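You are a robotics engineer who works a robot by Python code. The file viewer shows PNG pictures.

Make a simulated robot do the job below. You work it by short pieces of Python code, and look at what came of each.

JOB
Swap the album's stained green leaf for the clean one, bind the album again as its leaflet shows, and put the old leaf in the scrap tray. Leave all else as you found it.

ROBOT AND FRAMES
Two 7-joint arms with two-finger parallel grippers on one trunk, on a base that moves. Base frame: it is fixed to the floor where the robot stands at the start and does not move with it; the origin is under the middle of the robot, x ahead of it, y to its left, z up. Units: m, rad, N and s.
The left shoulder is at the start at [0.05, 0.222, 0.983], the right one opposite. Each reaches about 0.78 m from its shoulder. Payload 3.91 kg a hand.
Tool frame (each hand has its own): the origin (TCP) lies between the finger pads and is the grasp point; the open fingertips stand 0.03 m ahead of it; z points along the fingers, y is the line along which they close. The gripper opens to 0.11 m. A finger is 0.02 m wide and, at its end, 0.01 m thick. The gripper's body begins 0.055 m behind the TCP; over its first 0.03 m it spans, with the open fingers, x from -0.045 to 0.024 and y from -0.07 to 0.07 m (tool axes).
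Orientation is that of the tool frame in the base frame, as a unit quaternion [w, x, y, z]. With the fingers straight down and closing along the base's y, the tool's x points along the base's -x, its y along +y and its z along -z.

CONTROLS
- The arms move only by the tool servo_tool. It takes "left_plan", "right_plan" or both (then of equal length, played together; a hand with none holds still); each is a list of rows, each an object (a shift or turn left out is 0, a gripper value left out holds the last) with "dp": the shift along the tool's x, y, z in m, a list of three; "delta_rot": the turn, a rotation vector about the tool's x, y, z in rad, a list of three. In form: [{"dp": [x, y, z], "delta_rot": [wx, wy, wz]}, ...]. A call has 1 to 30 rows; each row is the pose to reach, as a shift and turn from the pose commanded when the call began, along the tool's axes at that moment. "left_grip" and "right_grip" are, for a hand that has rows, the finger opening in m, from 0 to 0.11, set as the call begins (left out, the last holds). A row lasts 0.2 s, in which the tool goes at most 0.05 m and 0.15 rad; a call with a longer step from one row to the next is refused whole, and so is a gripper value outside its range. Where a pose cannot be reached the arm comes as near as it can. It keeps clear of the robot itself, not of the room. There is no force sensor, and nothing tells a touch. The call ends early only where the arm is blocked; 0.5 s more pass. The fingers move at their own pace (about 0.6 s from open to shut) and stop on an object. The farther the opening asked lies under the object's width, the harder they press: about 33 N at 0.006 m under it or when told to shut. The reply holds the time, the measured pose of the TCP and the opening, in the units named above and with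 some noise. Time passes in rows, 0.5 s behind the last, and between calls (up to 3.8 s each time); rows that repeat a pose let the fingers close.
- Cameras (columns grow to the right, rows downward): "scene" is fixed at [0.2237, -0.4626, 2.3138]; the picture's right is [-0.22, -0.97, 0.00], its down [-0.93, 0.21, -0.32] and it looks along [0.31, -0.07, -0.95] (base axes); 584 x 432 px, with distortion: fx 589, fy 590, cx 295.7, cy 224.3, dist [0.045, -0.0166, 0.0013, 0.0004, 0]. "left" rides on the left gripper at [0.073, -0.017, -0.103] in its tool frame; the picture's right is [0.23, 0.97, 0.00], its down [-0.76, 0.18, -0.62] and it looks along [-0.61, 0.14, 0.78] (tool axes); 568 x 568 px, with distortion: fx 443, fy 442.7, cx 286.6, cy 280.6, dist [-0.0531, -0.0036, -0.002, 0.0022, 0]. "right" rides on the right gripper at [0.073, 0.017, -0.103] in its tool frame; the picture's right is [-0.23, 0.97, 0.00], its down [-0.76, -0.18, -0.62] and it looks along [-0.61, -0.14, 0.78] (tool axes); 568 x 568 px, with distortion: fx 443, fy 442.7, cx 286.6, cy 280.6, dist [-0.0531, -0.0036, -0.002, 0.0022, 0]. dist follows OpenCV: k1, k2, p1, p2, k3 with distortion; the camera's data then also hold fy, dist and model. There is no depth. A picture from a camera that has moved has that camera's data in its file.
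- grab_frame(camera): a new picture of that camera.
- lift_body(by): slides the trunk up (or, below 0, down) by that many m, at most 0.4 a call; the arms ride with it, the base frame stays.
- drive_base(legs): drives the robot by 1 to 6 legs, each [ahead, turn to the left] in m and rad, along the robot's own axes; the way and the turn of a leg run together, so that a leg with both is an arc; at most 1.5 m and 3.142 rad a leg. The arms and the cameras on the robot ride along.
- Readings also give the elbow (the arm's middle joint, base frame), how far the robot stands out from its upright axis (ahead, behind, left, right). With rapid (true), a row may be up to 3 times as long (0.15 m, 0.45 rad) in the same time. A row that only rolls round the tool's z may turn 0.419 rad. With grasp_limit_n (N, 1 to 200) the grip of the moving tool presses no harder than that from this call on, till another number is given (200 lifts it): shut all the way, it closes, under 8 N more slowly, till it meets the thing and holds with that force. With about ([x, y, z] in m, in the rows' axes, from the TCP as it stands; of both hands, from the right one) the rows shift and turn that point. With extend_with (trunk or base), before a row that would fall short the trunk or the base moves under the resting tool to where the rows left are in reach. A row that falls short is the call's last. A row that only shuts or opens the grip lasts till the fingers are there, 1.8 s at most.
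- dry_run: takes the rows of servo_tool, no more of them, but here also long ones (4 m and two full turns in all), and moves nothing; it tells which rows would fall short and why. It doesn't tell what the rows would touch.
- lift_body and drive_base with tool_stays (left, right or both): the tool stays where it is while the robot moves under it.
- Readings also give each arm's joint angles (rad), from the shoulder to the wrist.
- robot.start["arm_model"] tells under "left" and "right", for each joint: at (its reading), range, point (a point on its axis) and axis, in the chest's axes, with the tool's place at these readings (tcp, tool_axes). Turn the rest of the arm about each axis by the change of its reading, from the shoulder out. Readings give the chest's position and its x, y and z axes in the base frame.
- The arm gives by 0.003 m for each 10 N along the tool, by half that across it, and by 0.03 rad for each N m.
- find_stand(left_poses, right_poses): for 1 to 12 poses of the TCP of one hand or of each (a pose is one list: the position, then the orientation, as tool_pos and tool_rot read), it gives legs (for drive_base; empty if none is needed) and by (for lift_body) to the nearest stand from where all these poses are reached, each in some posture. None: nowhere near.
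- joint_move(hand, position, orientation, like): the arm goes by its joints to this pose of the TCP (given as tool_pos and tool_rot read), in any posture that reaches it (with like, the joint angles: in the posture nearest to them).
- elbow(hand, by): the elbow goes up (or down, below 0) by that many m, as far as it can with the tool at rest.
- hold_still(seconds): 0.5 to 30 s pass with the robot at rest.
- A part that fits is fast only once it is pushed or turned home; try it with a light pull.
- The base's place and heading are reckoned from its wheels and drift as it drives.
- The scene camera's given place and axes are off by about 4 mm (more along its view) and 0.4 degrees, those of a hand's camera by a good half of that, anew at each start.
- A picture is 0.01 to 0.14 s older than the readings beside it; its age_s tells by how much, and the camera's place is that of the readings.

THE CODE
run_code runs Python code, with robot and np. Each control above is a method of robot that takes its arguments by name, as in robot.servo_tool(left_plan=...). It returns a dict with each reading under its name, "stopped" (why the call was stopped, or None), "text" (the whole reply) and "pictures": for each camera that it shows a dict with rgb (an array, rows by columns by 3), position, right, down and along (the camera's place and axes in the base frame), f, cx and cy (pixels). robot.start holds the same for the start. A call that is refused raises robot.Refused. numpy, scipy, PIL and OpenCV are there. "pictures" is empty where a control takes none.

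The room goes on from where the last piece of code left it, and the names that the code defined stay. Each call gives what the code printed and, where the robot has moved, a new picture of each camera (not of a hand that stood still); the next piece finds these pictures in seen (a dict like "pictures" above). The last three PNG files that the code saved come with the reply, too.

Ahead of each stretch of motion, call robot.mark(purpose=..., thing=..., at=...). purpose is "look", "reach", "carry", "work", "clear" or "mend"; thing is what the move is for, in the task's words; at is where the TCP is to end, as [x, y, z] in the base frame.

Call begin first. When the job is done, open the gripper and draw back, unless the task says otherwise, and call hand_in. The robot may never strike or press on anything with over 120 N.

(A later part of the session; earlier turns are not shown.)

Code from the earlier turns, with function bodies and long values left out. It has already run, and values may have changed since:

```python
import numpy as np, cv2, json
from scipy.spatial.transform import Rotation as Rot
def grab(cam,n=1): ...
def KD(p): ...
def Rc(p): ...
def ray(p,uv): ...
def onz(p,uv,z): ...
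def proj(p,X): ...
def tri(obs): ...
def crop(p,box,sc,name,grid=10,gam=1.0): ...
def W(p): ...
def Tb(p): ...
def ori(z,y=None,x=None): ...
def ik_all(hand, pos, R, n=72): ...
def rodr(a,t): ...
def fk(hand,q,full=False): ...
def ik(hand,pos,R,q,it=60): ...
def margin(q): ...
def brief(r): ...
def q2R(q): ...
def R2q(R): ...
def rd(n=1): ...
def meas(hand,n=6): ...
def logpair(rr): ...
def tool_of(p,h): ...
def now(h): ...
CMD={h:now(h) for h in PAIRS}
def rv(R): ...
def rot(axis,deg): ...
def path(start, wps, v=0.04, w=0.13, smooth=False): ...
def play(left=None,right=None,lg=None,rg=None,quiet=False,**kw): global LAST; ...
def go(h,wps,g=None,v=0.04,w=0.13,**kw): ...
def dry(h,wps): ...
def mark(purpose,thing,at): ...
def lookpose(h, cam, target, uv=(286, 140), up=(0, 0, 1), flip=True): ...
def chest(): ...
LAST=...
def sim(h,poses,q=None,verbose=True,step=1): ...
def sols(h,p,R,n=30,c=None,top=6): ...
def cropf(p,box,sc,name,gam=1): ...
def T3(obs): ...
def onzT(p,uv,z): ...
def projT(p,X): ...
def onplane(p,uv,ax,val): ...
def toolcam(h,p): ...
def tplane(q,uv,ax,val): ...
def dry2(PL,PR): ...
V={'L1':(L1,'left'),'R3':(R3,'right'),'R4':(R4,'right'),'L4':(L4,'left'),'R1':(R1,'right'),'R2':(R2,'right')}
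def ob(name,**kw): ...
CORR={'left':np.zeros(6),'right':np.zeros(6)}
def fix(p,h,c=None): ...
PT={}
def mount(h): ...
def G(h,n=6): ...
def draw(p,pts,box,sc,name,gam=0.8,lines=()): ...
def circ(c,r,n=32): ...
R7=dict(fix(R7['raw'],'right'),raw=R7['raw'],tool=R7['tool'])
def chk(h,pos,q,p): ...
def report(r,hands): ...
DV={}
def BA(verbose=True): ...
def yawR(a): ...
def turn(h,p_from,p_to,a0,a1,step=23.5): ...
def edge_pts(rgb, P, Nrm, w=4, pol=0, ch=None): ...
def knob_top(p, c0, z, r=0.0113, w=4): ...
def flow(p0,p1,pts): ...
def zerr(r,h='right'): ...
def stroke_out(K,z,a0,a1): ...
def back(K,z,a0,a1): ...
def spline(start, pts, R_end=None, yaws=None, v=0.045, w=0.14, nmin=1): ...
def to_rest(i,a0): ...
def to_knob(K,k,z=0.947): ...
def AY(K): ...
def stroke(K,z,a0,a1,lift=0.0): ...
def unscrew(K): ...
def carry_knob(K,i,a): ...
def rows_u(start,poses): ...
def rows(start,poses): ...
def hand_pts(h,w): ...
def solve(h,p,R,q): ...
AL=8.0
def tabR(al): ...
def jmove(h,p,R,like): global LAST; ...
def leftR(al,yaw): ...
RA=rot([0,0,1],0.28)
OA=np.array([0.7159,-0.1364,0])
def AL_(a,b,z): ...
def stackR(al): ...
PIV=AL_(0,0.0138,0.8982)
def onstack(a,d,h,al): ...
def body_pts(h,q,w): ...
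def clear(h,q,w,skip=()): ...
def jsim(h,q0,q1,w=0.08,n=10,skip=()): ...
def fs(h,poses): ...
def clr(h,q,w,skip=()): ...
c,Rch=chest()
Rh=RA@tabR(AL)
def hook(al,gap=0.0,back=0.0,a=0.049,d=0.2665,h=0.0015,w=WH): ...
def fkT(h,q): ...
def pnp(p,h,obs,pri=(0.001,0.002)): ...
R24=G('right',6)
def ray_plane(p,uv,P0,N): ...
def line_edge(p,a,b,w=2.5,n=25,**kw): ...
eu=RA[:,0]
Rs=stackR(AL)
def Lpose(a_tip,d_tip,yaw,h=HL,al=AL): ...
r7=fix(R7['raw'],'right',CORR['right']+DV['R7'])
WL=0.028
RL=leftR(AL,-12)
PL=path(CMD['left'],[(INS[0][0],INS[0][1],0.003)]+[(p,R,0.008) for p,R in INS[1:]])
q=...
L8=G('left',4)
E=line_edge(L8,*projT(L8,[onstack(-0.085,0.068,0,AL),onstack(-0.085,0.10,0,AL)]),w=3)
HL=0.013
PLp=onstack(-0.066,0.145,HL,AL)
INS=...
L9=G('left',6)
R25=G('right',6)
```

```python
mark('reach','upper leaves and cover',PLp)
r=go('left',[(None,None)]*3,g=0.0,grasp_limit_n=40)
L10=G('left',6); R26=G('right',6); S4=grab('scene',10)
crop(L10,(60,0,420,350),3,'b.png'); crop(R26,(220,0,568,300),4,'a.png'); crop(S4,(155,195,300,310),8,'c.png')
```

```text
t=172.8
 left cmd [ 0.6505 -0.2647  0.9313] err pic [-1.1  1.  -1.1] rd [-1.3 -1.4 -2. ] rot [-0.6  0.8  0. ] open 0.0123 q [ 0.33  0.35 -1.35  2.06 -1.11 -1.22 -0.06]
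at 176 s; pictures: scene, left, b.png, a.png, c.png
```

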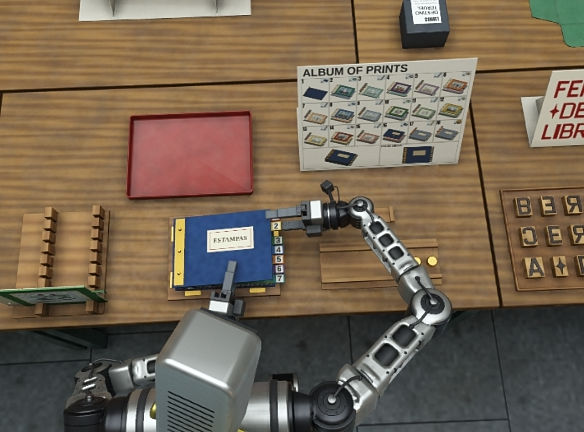

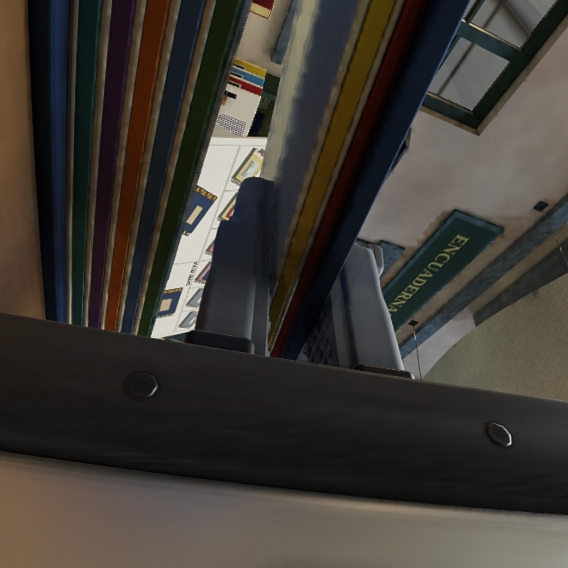

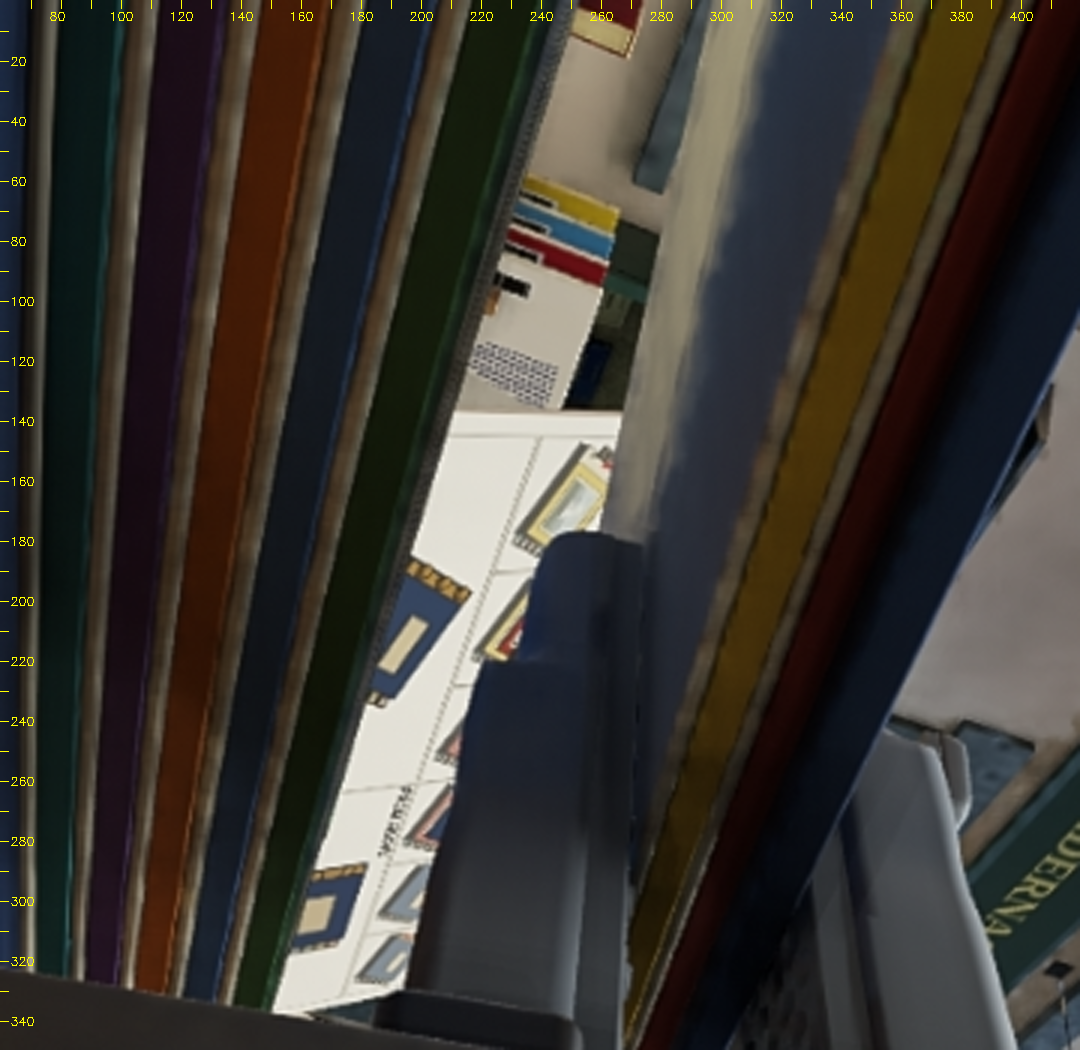

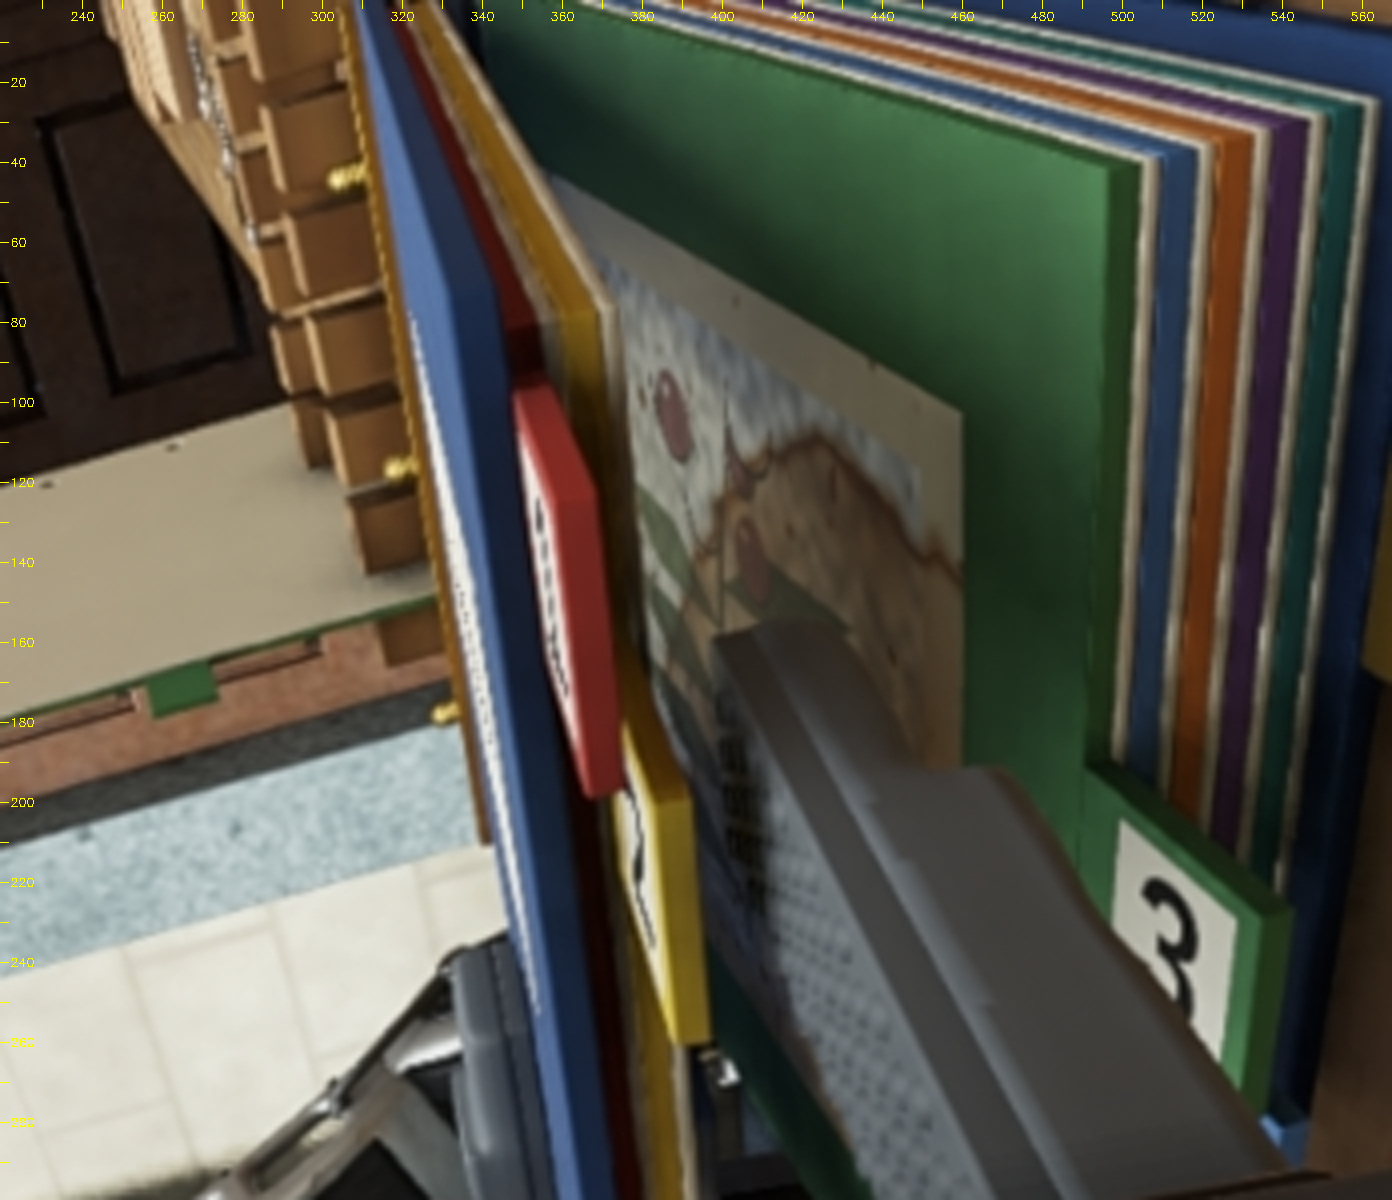

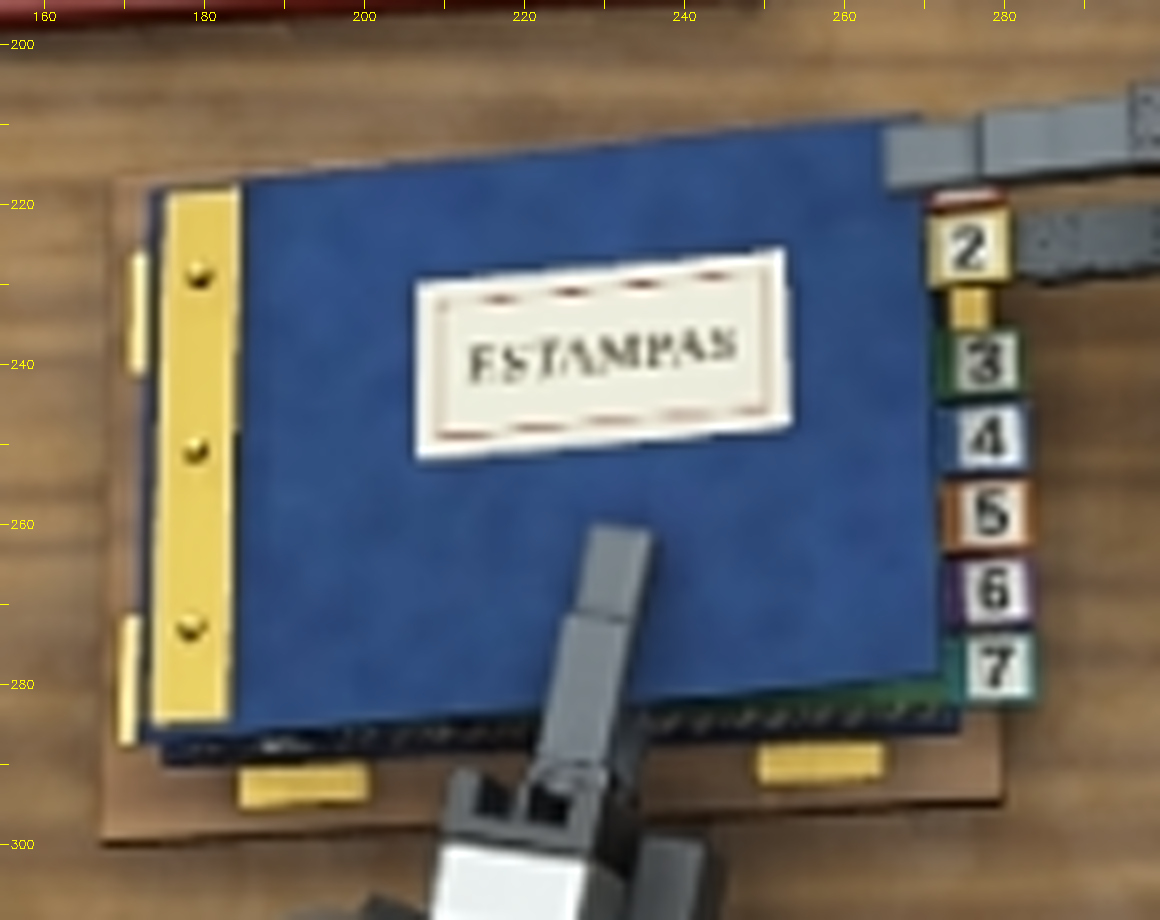

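```python
WATCH=hook(0,0.003,0.04)
PR=path(CMD['right'],[(hook(AL,0,0.04),Rh,0.014),(WATCH,Rh,0.012)])
PL=path(CMD['left'],[(PLp+[0,0,0.017],RL,0.0025)])
mark('carry','upper leaves and cover',PLp+[0,0,0.035])
play(left=PL,right=PR)
R27=G('right',8); L11=G('left',4); S5=grab('scene',10)
crop(R27,(200,0,400,220),6,'a.png'); crop(S5,(155,195,300,310),8,'c.png')
```

```text
t=178.4
 left cmd [ 0.6505 -0.2647  0.9483] err pic [-1.  -1.6 -0.9] rd [ 0.5 -0.2 -0.7] rot [-0.5  0.8 -0. ] open 0.0123 q [ 0.34  0.34 -1.33  2.1  -1.08 -1.23 -0.12]
 right cmd [ 0.7663 -0.4322  0.9432] err pic [1.4 1.4 0.7] rd [-0.5 -0.6 -0.4] rot [-0. -0.  0.] open 0.0793 q [ 1.11  0.9  -1.48  1.21 -0.2   1.21 -0.32]
at 182 s; pictures: scene, right, left, a.png, c.png
```

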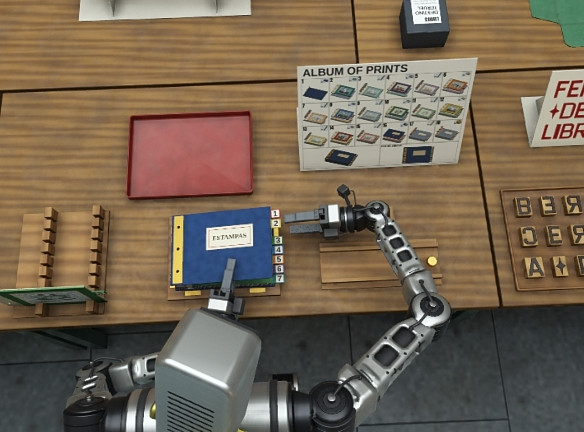

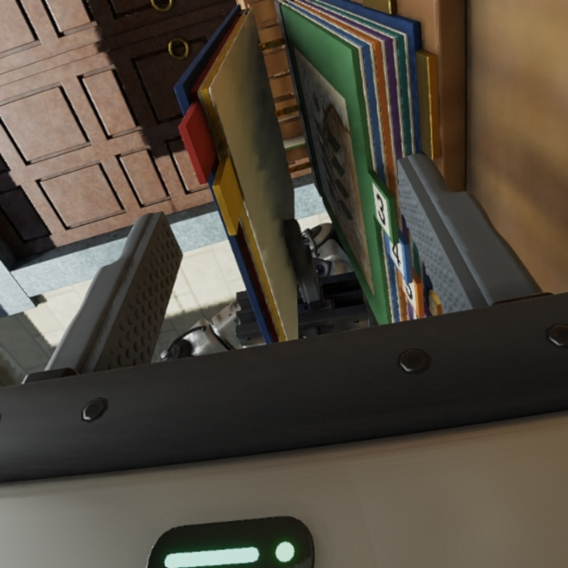

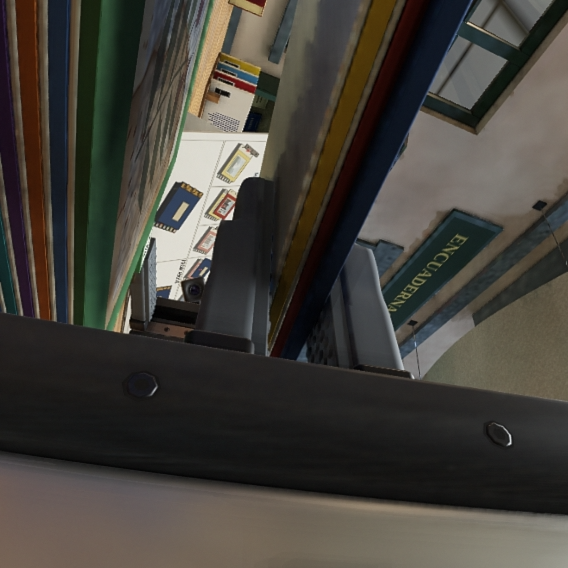

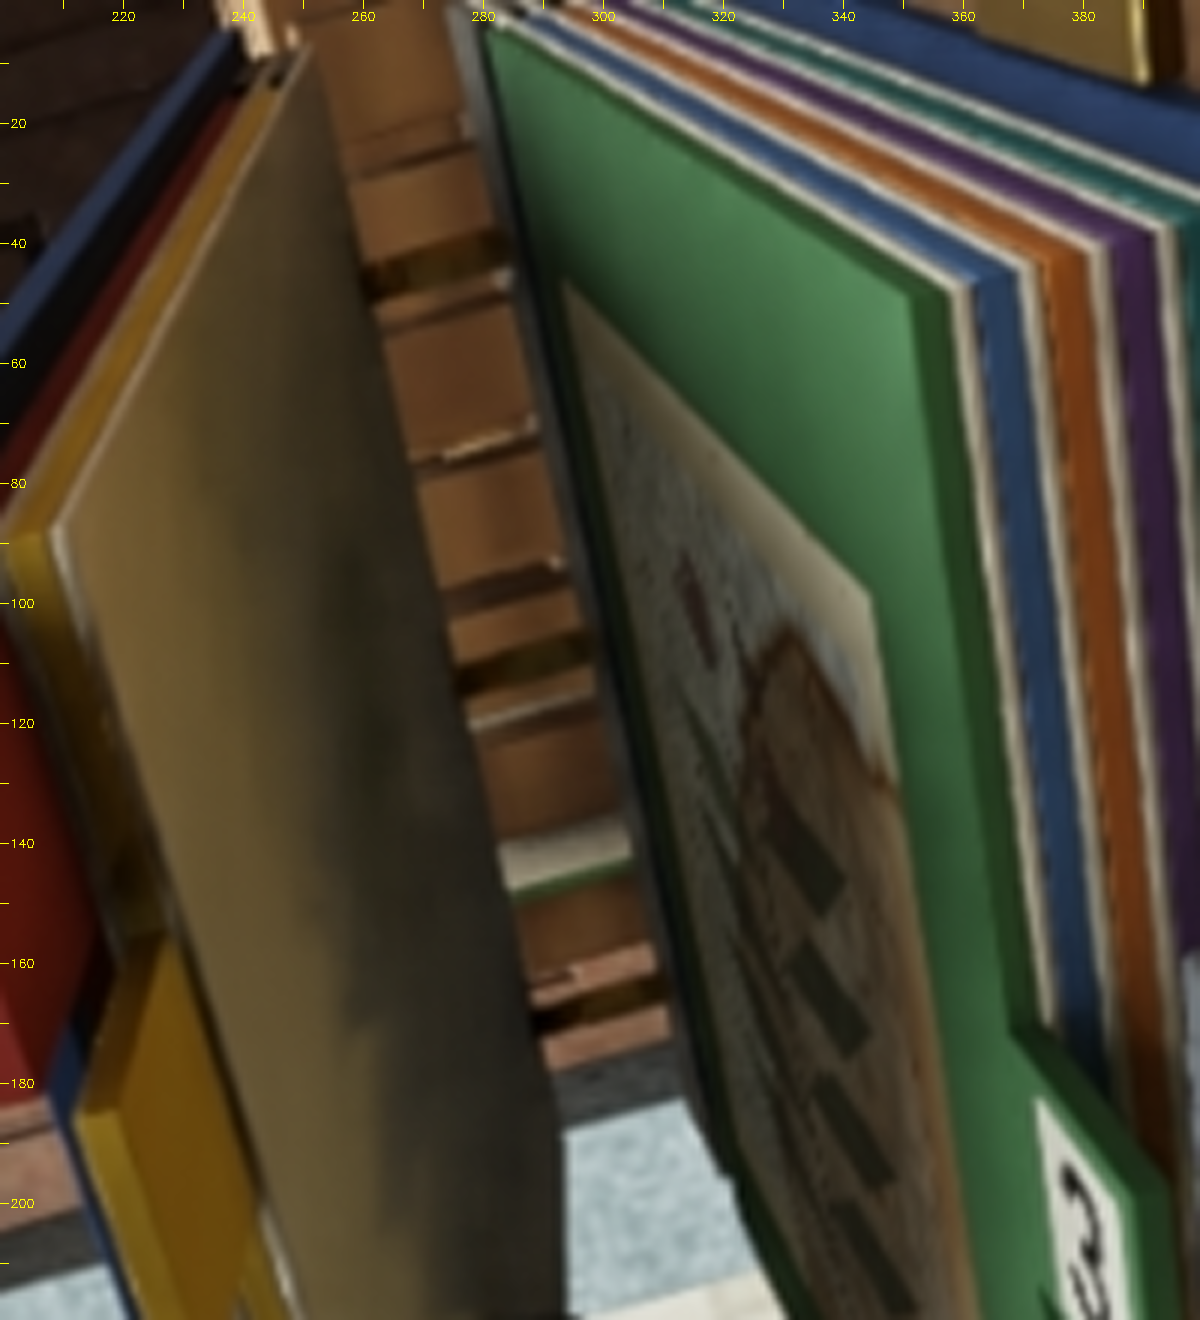

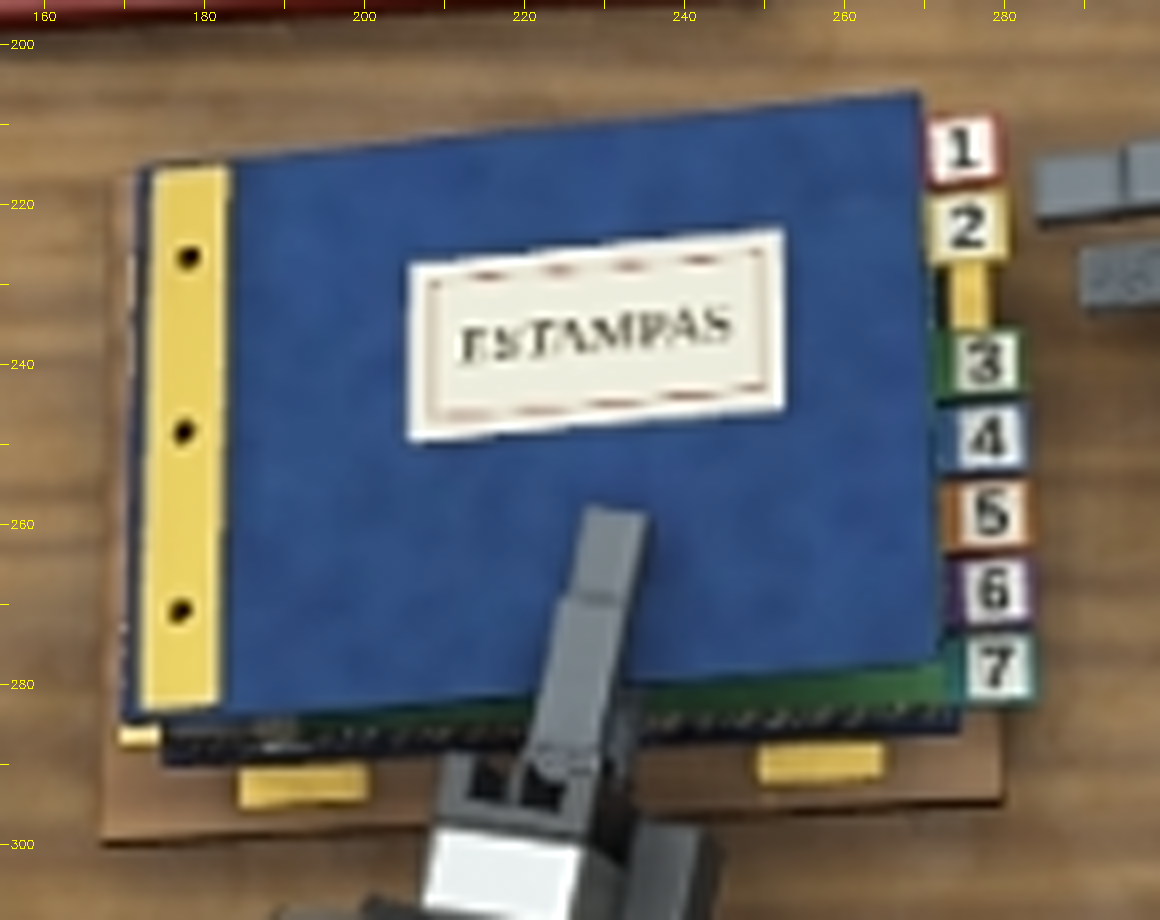

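```python
go('left',[(PLp+[0,0,0.029],RL,0.003)])
R28=G('right',8); L12=G('left',4); S6=grab('scene',12)
crop(R28,(180,0,380,220),6,'a.png'); crop(S6,(155,195,300,310),8,'c.png')
print(flow(L11,L12,[(300,150),(400,30),(465,20),(352,245)]))
```

```text
t=185.3
 left cmd [ 0.6505 -0.2647  0.9603] err pic [-1.5 -0.2 -1.6] rd [-1.2 -0.1 -1.8] rot [-0.4  0.8  0. ] open 0.0122 q [ 0.34  0.33 -1.32  2.13 -1.05 -1.24 -0.17]
[[-28.5569  48.7859]
 [  0.0165  -0.0019]
 [ -0.6562  -0.4249]
 [  0.0052   0.058 ]]
at 189 s; pictures: scene, left, a.png, c.png
```

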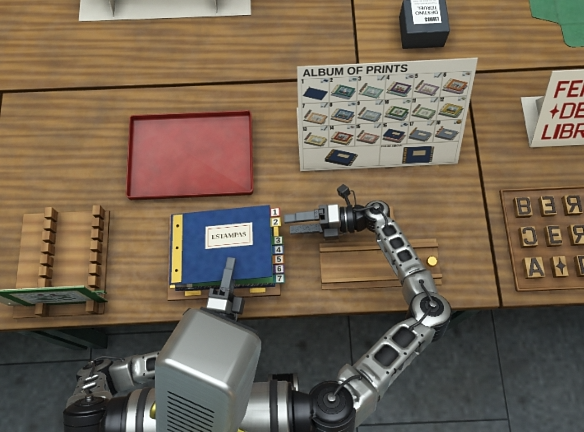

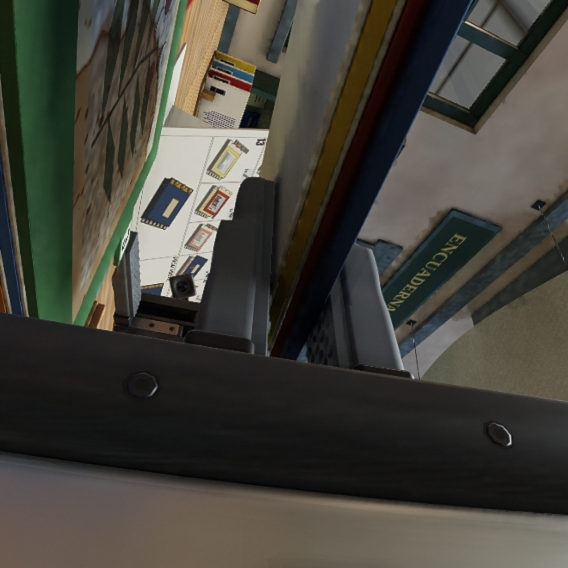

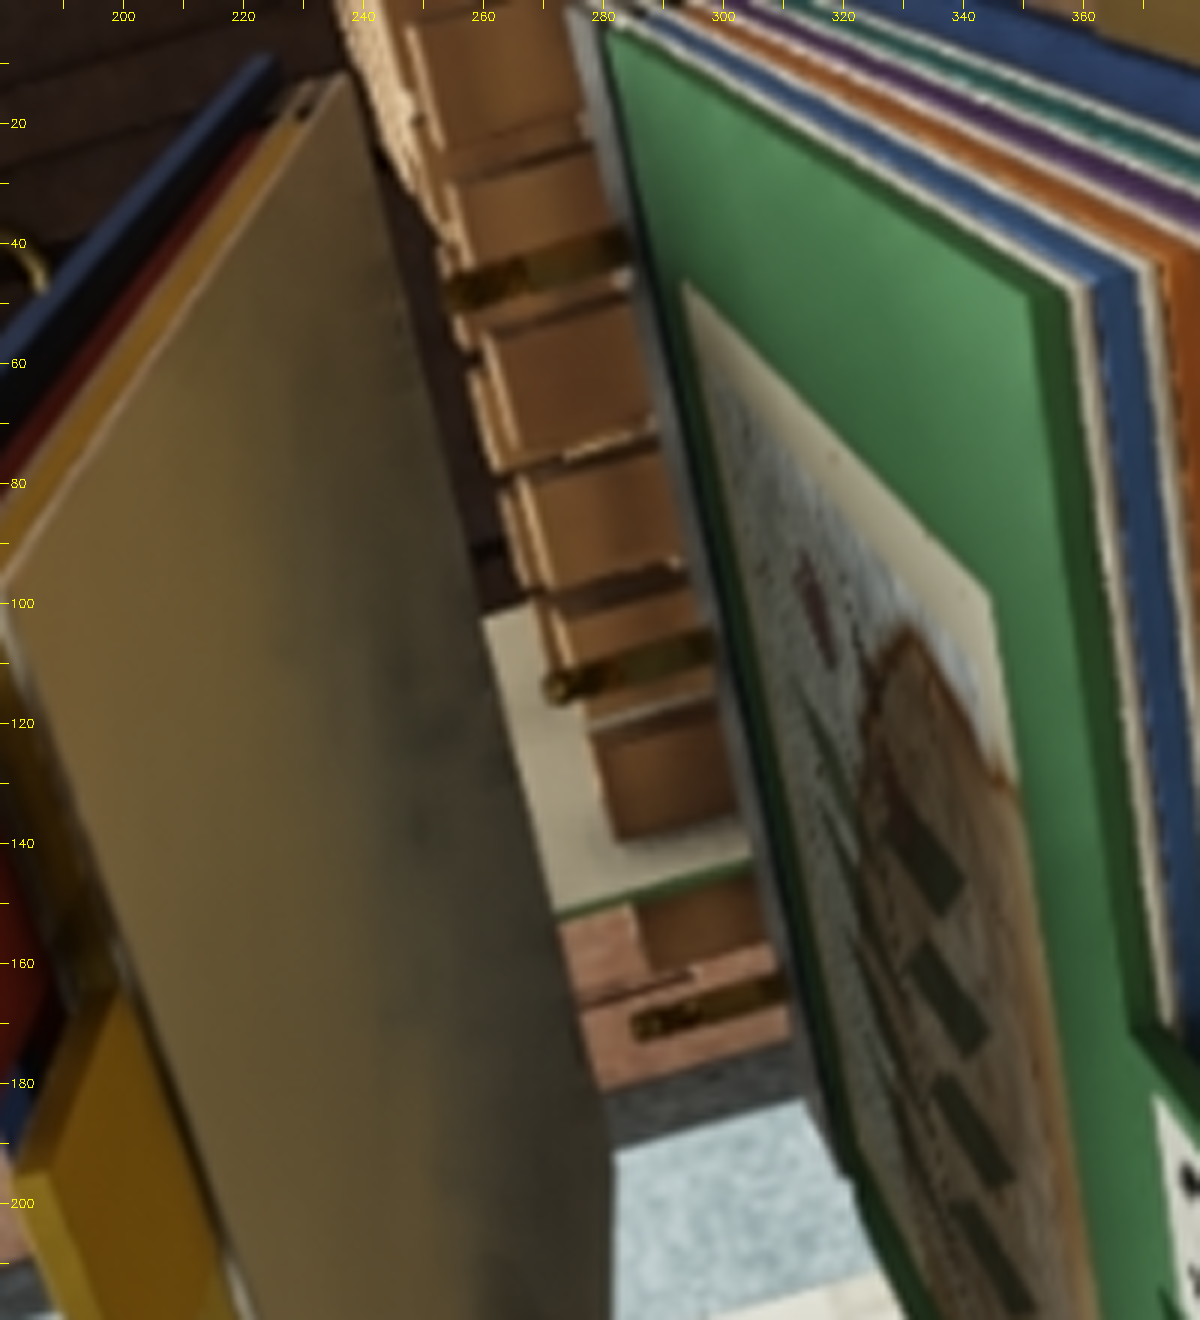

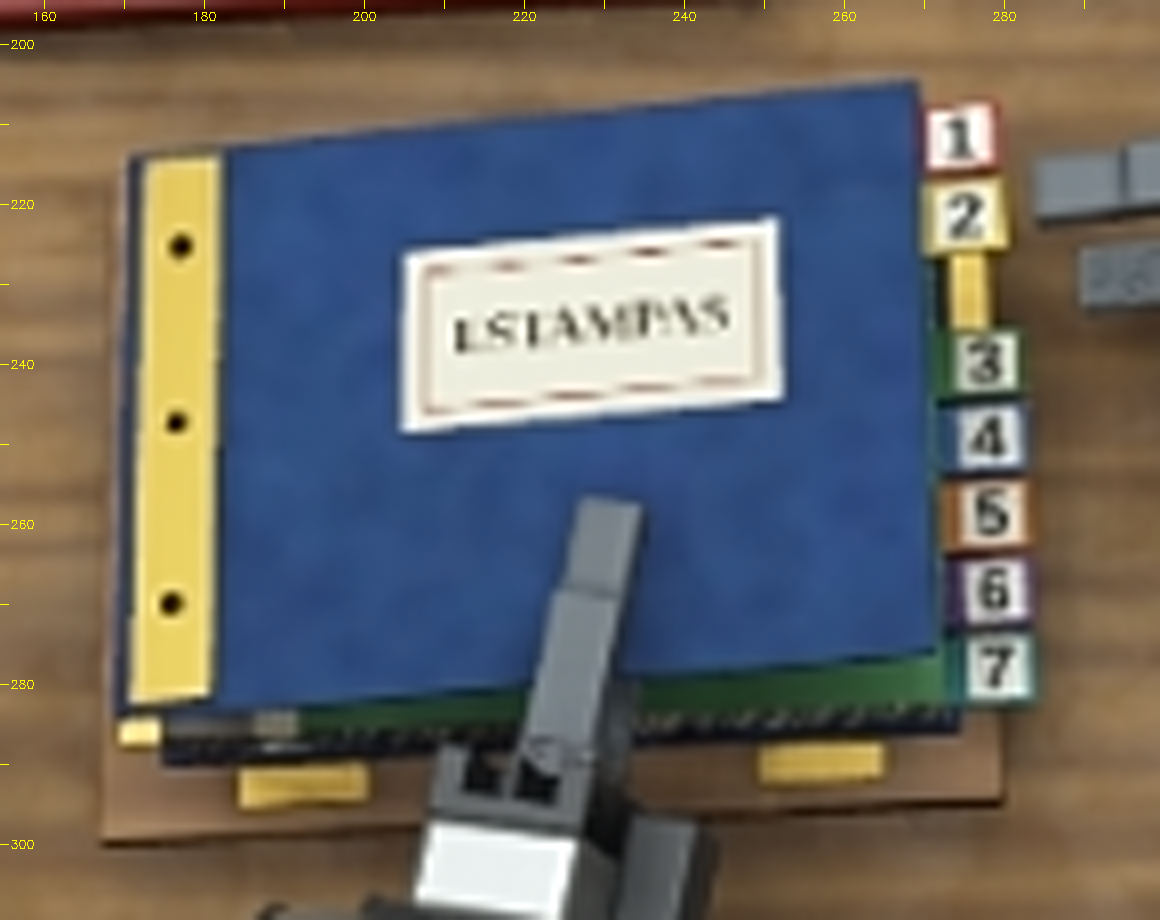

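```python
def ease(start,keys,n):
    # smooth path through key poses, n rows, slow at both ends
    from scipy.interpolate import PchipInterpolator
    P=np.array([start[0]]+[k[0] for k in keys]); Vv=np.array([np.zeros(3)]+[rv(start[1].T@k[1]) for k in keys])
    d=np.r_[0,np.cumsum(np.linalg.norm(np.diff(P,axis=0),axis=1)+0.3*np.linalg.norm(np.diff(Vv,axis=0),axis=1))]
    f=PchipInterpolator(d,np.c_[P,Vv]); t=np.arange(1,n+1)/n; a=0.2
    s=np.where(t<a,t*t/(2*a),np.where(t>1-a,(1-a)-(1-t)**2/(2*a),t-a/2))/(1-a)
    return [(y[:3],start[1]@Rot.from_rotvec(y[3:]).as_matrix()) for y in f(s*d[-1])]
def steps(start,ps):
    a=[start]+ps; return max(np.linalg.norm(a[i+1][0]-a[i][0]) for i in range(len(ps))),max(np.linalg.norm(rv(a[i][1].T@a[i+1][1])) for i in range(len(ps)))
def levelR(yaw): return rot([0,0,1],yaw+12)@rot([0,1,0],-0.8)@leftR(-0.6,-12)
LUP=(PLp+[0,0,0.029],RL)
KEYL=[(PLp+[0.002,0,0.055],levelR(-12)),(np.array([0.685,-0.23,1.08]),levelR(-12)),(np.array([0.735,-0.08,1.2]),levelR(-5)),(np.array([0.70,0.17,1.24]),levelR(15))]
PL=ease(CMD['left'],KEYL,30); print(steps(CMD['left'],PL))
q=np.array(LAST['left_joint angles'])
for p,R in PL[2::3]:
    q,e=solve('left',p,R,q); print(p.round(3),'%.4f'%e,q.round(2),clear('left',q,0.012,skip=('album',)),(Rch@fk('left',q,True)[2][3]+c).round(2))
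print(robot.dry_run(left_plan=rows(CMD['left'],PL))['text'])
```

```text
(np.float64(0.036990129780923864), np.float64(0.04676636308996977))
[ 0.651 -0.265  0.966] 0.0001 [ 0.36  0.33 -1.33  2.14 -1.04 -1.26 -0.25] base 0.033 [0.42 0.05 0.89]
[ 0.657 -0.262  1.004] 0.0000 [ 0.43  0.3  -1.29  2.23 -0.92 -1.32 -0.46] table 0.069 [0.44 0.04 0.9 ]
[ 0.689 -0.223  1.091] 0.0000 [ 0.59  0.32 -1.06  2.39 -0.57 -1.39 -0.67] table 0.045 [0.48 0.05 0.93]
[ 0.716 -0.165  1.152] 0.0000 [ 0.72  0.42 -0.81  2.45 -0.25 -1.44 -0.77] rack 0.034 [0.51 0.08 0.96]
[ 0.734 -0.097  1.194] 0.0000 [ 0.79  0.56 -0.57  2.45  0.01 -1.44 -0.81] leaf 0.041 [0.51 0.12 0.99]
[ 0.735 -0.033  1.213] 0.0002 [ 0.75  0.73 -0.37  2.46  0.18 -1.4  -0.82] leaf 0.063 [0.48 0.17 1.01]
[0.731 0.033 1.227] 0.0002 [ 0.66  0.9  -0.16  2.44  0.32 -1.32 -0.82] leaf 0.093 [0.44 0.2  1.02]
[0.721 0.101 1.237] 0.0000 [ 0.46  1.05  0.1   2.4   0.43 -1.24 -0.82] leaf 0.126 [0.4  0.23 1.04]
[0.706 0.153 1.24 ] 0.0001 [ 0.24  1.08  0.38  2.37  0.49 -1.18 -0.86] leaf 0.143 [0.36 0.24 1.04]
[0.7  0.17 1.24] 0.0000 [ 0.19  1.06  0.46  2.36  0.51 -1.18 -0.91] leaf 0.144 [0.36 0.24 1.03]
every row is in reach
at 191 s; pictures: scene
```

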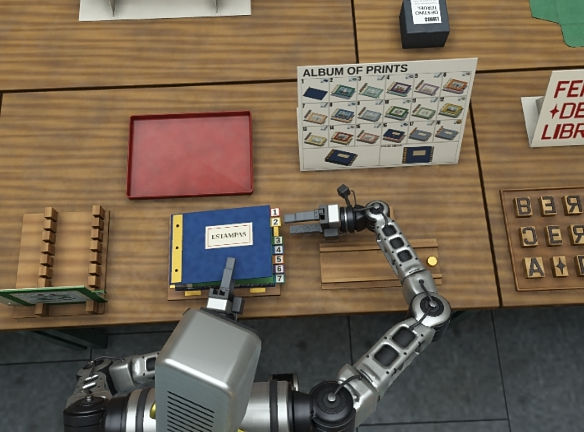

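```python
KEYL=[(PLp+[0.002,0.002,0.055],levelR(-12)),(np.array([0.675,-0.235,1.09]),levelR(-12)),(np.array([0.715,-0.08,1.225]),levelR(-5)),(np.array([0.70,0.17,1.25]),levelR(15))]
PL=ease(CMD['left'],KEYL,30)
Rdn=RA@yawR(180)
OVER=AL_(0,0,0.985)
mid=Rot.from_rotvec(rv(Rdn@Rh.T)*0.45).as_matrix()@Rh
PR=ease(CMD['right'],[(WATCH+[0,-0.02,0.01],Rh),(np.array([0.75,-0.44,0.985]),mid),(np.array([0.73,-0.33,0.995]),Rdn)],30)
print(steps(CMD['left'],PL),steps(CMD['right'],PR))
qr=np.array(LAST['right_joint angles'])
for i in range(2,30,3):
    qr,e=solve('right',*PR[i],qr); print(PL[i][0].round(3),PR[i][0].round(3),'%.4f'%e,qr.round(2),clear('right',qr,0.05))
if dry2(PL,PR):
    mark('carry','upper leaves and cover',KEYL[-1][0])
    play(left=PL,right=PR,rg=0.031)
    S7=grab('scene',10); L13=G('left',4)
    crop(S7,(0,120,300,320),4,'c.png')
```

```text
(np.float64(0.0372559080657516), np.float64(0.04714773085291533)) (np.float64(0.010700781699796286), np.float64(0.09299316393494803))
[ 0.651 -0.264  0.966] [ 0.766 -0.451  0.952] 0.0000 [ 1.13  0.93 -1.47  1.2  -0.19  1.26 -0.31] rest 0.024
[ 0.656 -0.26   1.006] [ 0.765 -0.451  0.965] 0.0000 [ 1.18  0.97 -1.49  1.26 -0.25  1.22 -0.25] album 0.038
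[ 0.678 -0.229  1.101] [ 0.759 -0.448  0.976] 0.0000 [ 1.35  1.03 -1.59  1.42 -0.46  1.11 -0.04] album 0.044
[ 0.699 -0.174  1.169] [ 0.752 -0.442  0.983] 0.0000 [ 1.54  1.03 -1.7   1.55 -0.73  1.07  0.24] album 0.050
[ 0.714 -0.104  1.217] [ 0.747 -0.434  0.987] 0.0001 [ 1.67  0.99 -1.78  1.63 -0.92  1.08  0.45] album 0.051
[ 0.715 -0.038  1.233] [ 0.742 -0.417  0.99 ] 0.0001 [ 1.78  0.9  -1.85  1.68 -1.07  1.12  0.65] album 0.045
[0.714 0.029 1.242] [ 0.738 -0.394  0.993] 0.0001 [ 1.85  0.77 -1.91  1.71 -1.18  1.17  0.84] album 0.037
[0.709 0.098 1.248] [ 0.734 -0.364  0.994] 0.0002 [ 1.9   0.61 -1.94  1.69 -1.23  1.24  0.99] album 0.035
[0.703 0.152 1.25 ] [ 0.731 -0.339  0.995] 0.0000 [ 1.93  0.47 -1.96  1.65 -1.25  1.3   1.09] album 0.039
[0.7  0.17 1.25] [ 0.73  -0.33   0.995] 0.0000 [ 1.93  0.42 -1.97  1.63 -1.25  1.32  1.11] album 0.040
every row is in reach
t=200.0
 left cmd [0.7  0.17 1.25] err pic [-0.4 -0.2 -2.1] rd [-0.3  1.9 -1.7] rot [-0.9  0.4 -0.2] open 0.0122 q [ 0.41  0.89  0.41  2.34  0.52 -1.32 -1.11]
 right cmd [ 0.73  -0.33   0.995] err pic [ 0.3  0.8 -0.7] rd [ 0.3  0.3 -0.4] rot [ 0.2 -0.1  0. ] open 0.0306 q [ 1.92  0.43 -1.94  1.63 -1.26  1.34  1.12]
at 203 s; pictures: scene, right, left, c.png
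```

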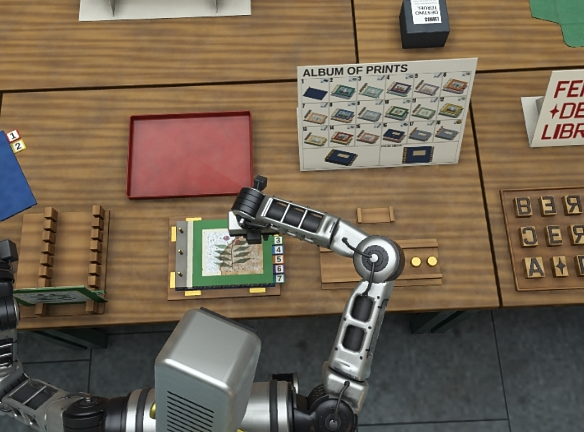

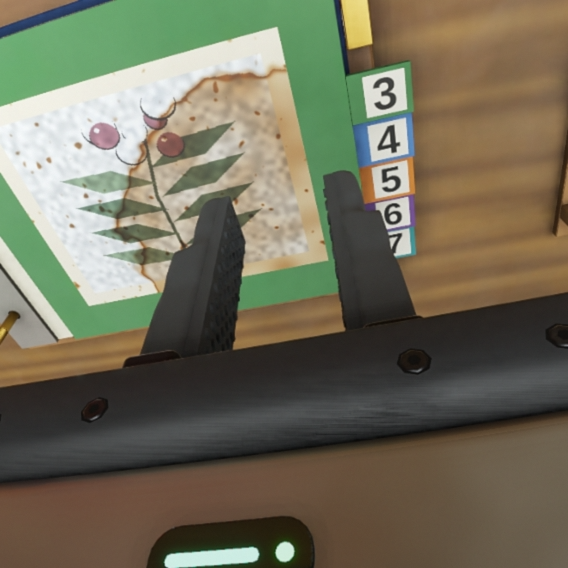

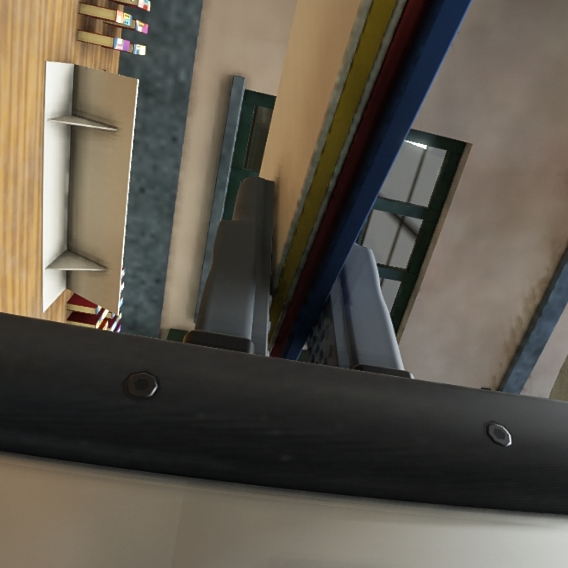

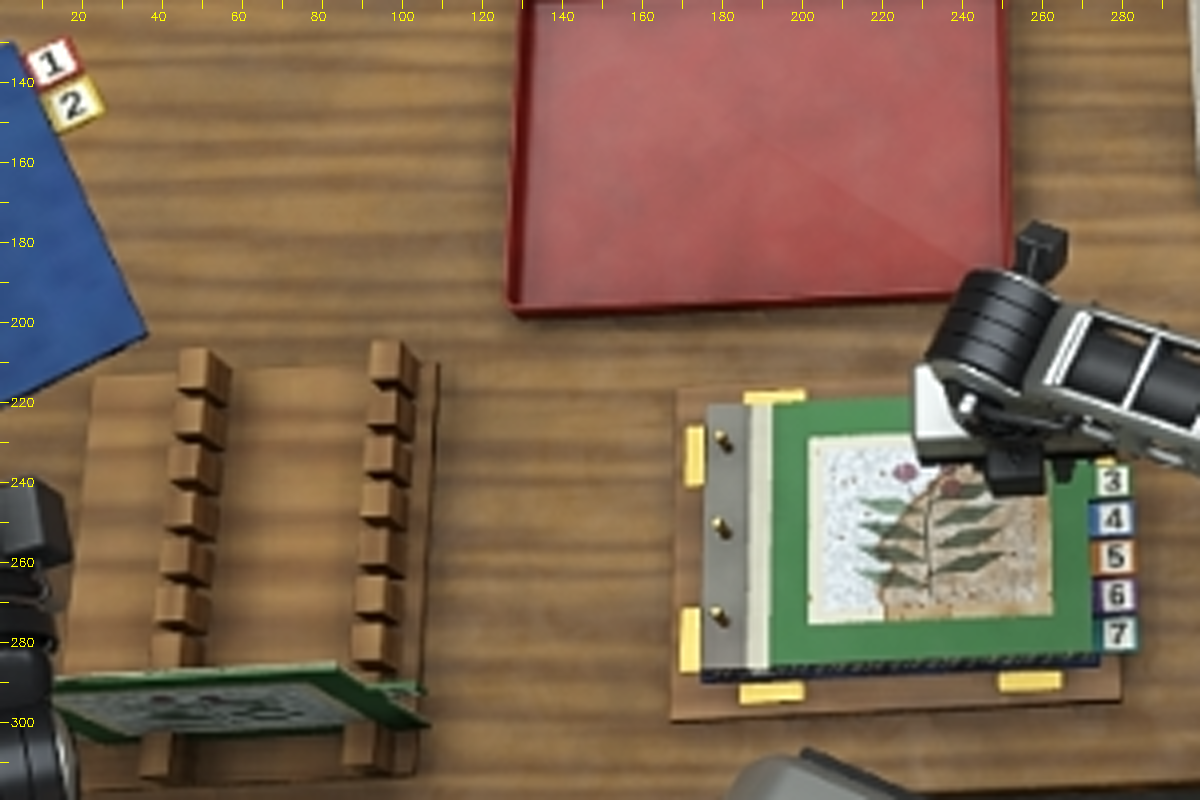

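```python
R29=G('right',6)
def stack_edges(p):
    o=[]
    for a,b in (((366,4),(285,255)),((468,8),(365,222)),((405,8),(300,265))):
        E=line_edge(p,a,b,w=4,n=15); f=np.polyfit(E[:,1],E[:,0],1); o.append(np.polyval(f,[10,230]).round(2))
    return o
for p in (L10,L12,L13): print(stack_edges(p))
OVER=AL_(0,0,0.975)
ps=ease(CMD['right'],[(AL_(0,-0.04,0.99),Rdn),(OVER,Rdn)],8)
mark('reach','spacer strip',OVER)
play(right=ps)
R30=G('right',8); crop(R30,(150,0,430,360),4,'a.png')
```

```text
[array([364.98, 293.58]), array([466.38, 359.82]), array([399.81, 316.27])]
[array([367.5 , 292.61]), array([466.  , 359.99]), array([401.02, 316.57])]
[array([368.83, 293.39]), array([465.23, 361.18]), array([401.63, 316.74])]
t=207.4
 right cmd [ 0.7159 -0.1364  0.975 ] err pic [-0.6  0.3  0.7] rd [-0.7  0.9 -0.7] rot [0.  0.  0.1] open 0.0306 q [ 1.8  -0.18 -1.89  1.12 -1.2   1.36  1.23]
at 209 s; pictures: scene, right, a.png
```

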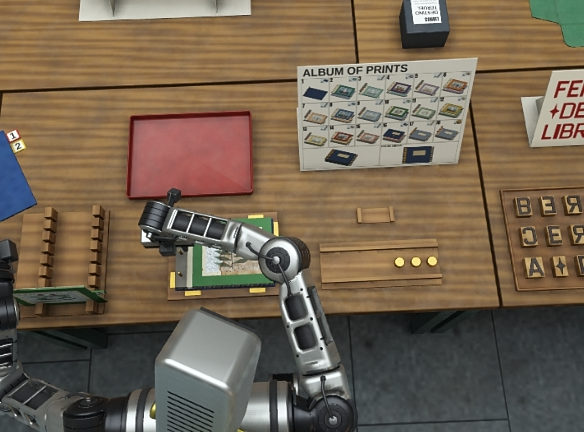

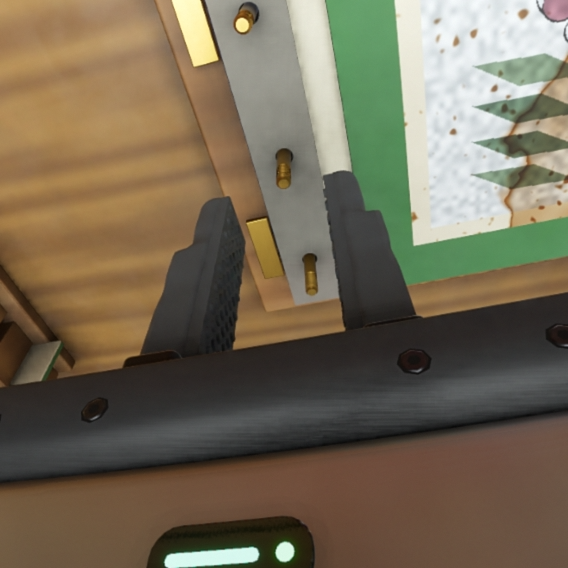

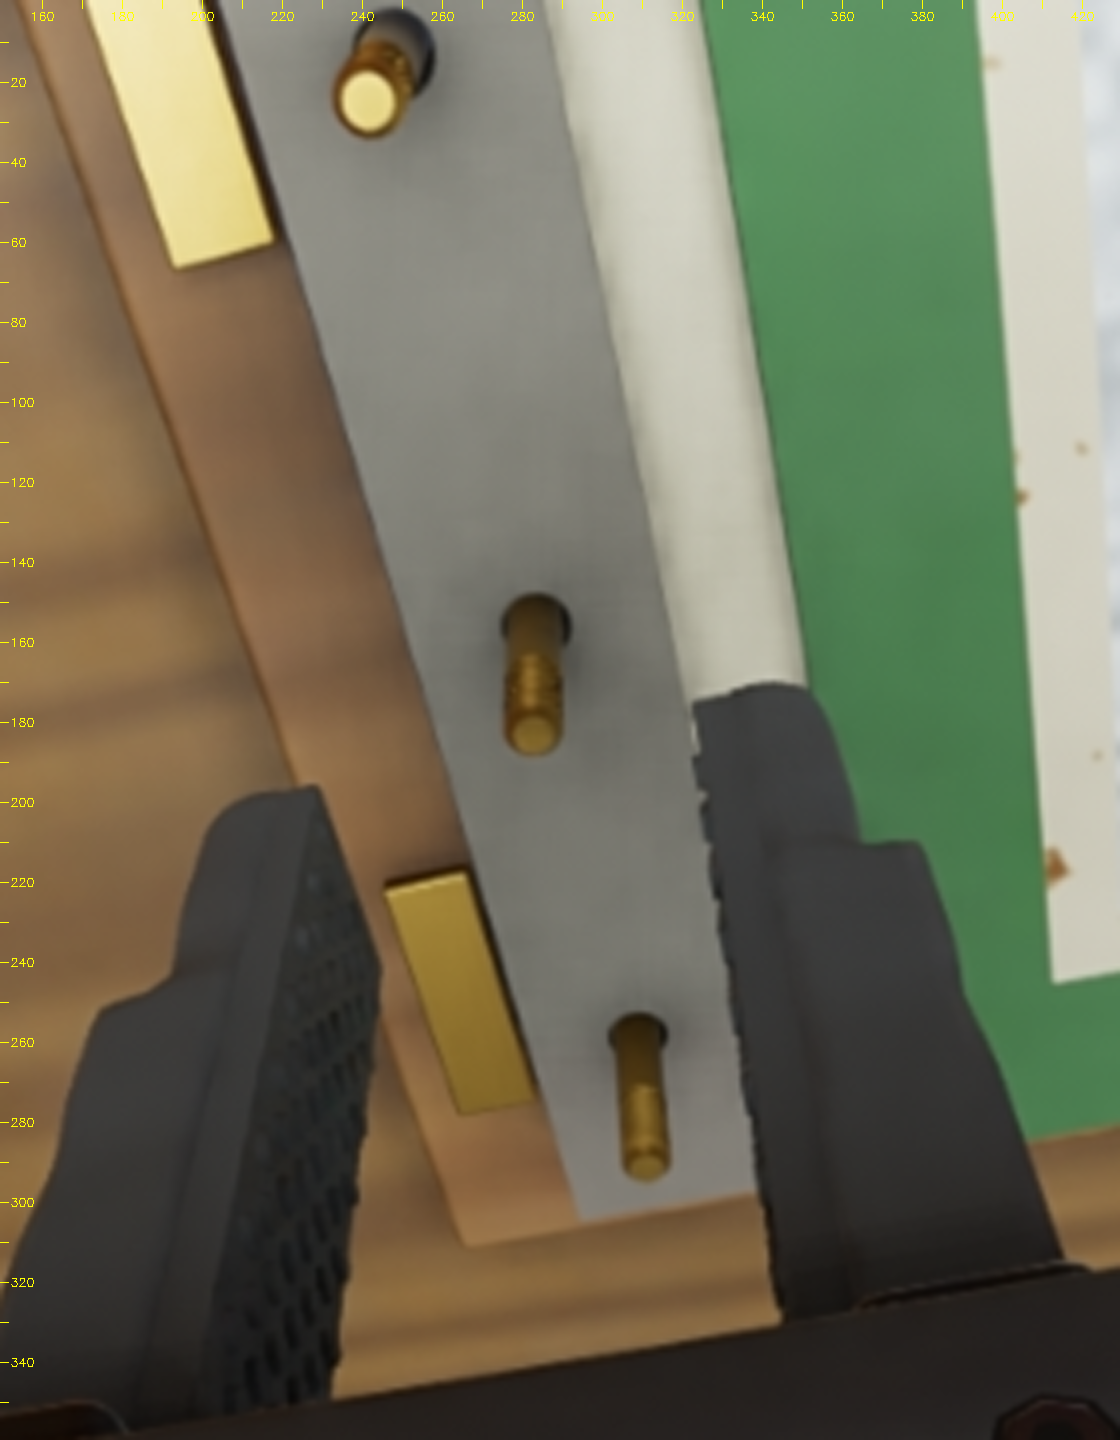

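```python
def toA(X): return (np.array(X)-OA)@RA
ob('p3',R30=(311,291)); V['R30']=(R30['raw'],'right')
PT['p2']=AL_(0,0,0.9244); PT['p1']=AL_(0.056,0,0.9244)
R30=pnp(R30,'right',[('p3',(311,291)),('p2',(282.5,183)),('p1',(241.3,24.7)),('stop4c',(217.7,59.7)),('stop3b',(245.7,222)),('stop3a',(264.3,278)),('stop3d',(266,217.5)),('base NL',(266.3,311))])
def edgeA(p,a,b,z,w=3,**kw):
    E=line_edge(p,a,b,w=w,**kw); X=np.array([toA(onzT(p,e,z)) for e in E]); return X
for nm,a,b in(('strip L',(207,5),(293,300)),('strip R',(287,5),(321,168)),('mat L',(325,5),(350,165))):
    X=edgeA(R30,a,b,0.8982); print(nm,(X[::6,:2]*1e3).round(1).tolist())
for uv in[(247.7,12.3),(283.3,156),(309,258),(294.5,304.7)]: print((toA(onzT(R30,uv,0.8982))*1e3).round(1))
print('hole dia',np.linalg.norm(onzT(R30,(274.7,156),.8982)-onzT(R30,(292,156),.8982)),'post dia',np.linalg.norm(onzT(R30,(275.3,178),.921)-onzT(R30,(290,178),.921)),'tip',np.linalg.norm(onzT(R30,(234.7,25),.9244)-onzT(R30,(248,24.5),.9244)))
```

```text
pnp res [ 0.8  0.3  0.6 -0.2  0.2 -0.  -0.5  0.2 -0.4 -0.1  0.3 -0.2 -0.6  0.5 -0.9 -1. ] tool [ 0.7159 -0.1363  0.9752] vs cmd [0.  0.1 0.2] [ 0.31 -0.19 -0.12]
strip L [[62.2, 13.8], [36.0, 13.7], [4.9, 13.8], [-33.2, 14.1], [-81.3, 14.1]]
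strip R [[55.3, -14.4], [41.4, -14.5], [26.2, -14.4], [9.4, -14.3], [-9.2, -14.1]]
mat L [[52.1, -27.8], [38.5, -27.8], [23.7, -27.7], [7.3, -27.7], [-10.8, -27.7]]
[ 56.4  -0.2 898.2]
[ -0.    0.1 898.2]
[-55.7   0.1 898.2]
[-84.9  14.2 898.2]
hole dia 0.007498410023926603 post dia 0.005760324381940995 tip 0.004203364107411933
at 209 s; pictures: none, as the robot has not moved
```

```python
PS=AL_(0,-0.0002,0.9255)
mark('reach','spacer strip',PS)
go('right',[(PS+[0,0,0.01],Rdn,0.015),(PS,Rdn,0.004)])
R31=G('right',6); crop(R31,(150,0,430,360),4,'a.png')
```

```text
t=210.5
 right cmd [ 0.7159 -0.1366  0.9255] err pic [-0.2  0.2 -0.8] rd [0.8 1.  0.1] rot [ 0.1 -0.  -0. ] open 0.0306 q [ 1.72 -0.19 -1.94  1.11 -1.25  1.28  1.24]
at 212 s; pictures: scene, right, a.png
```

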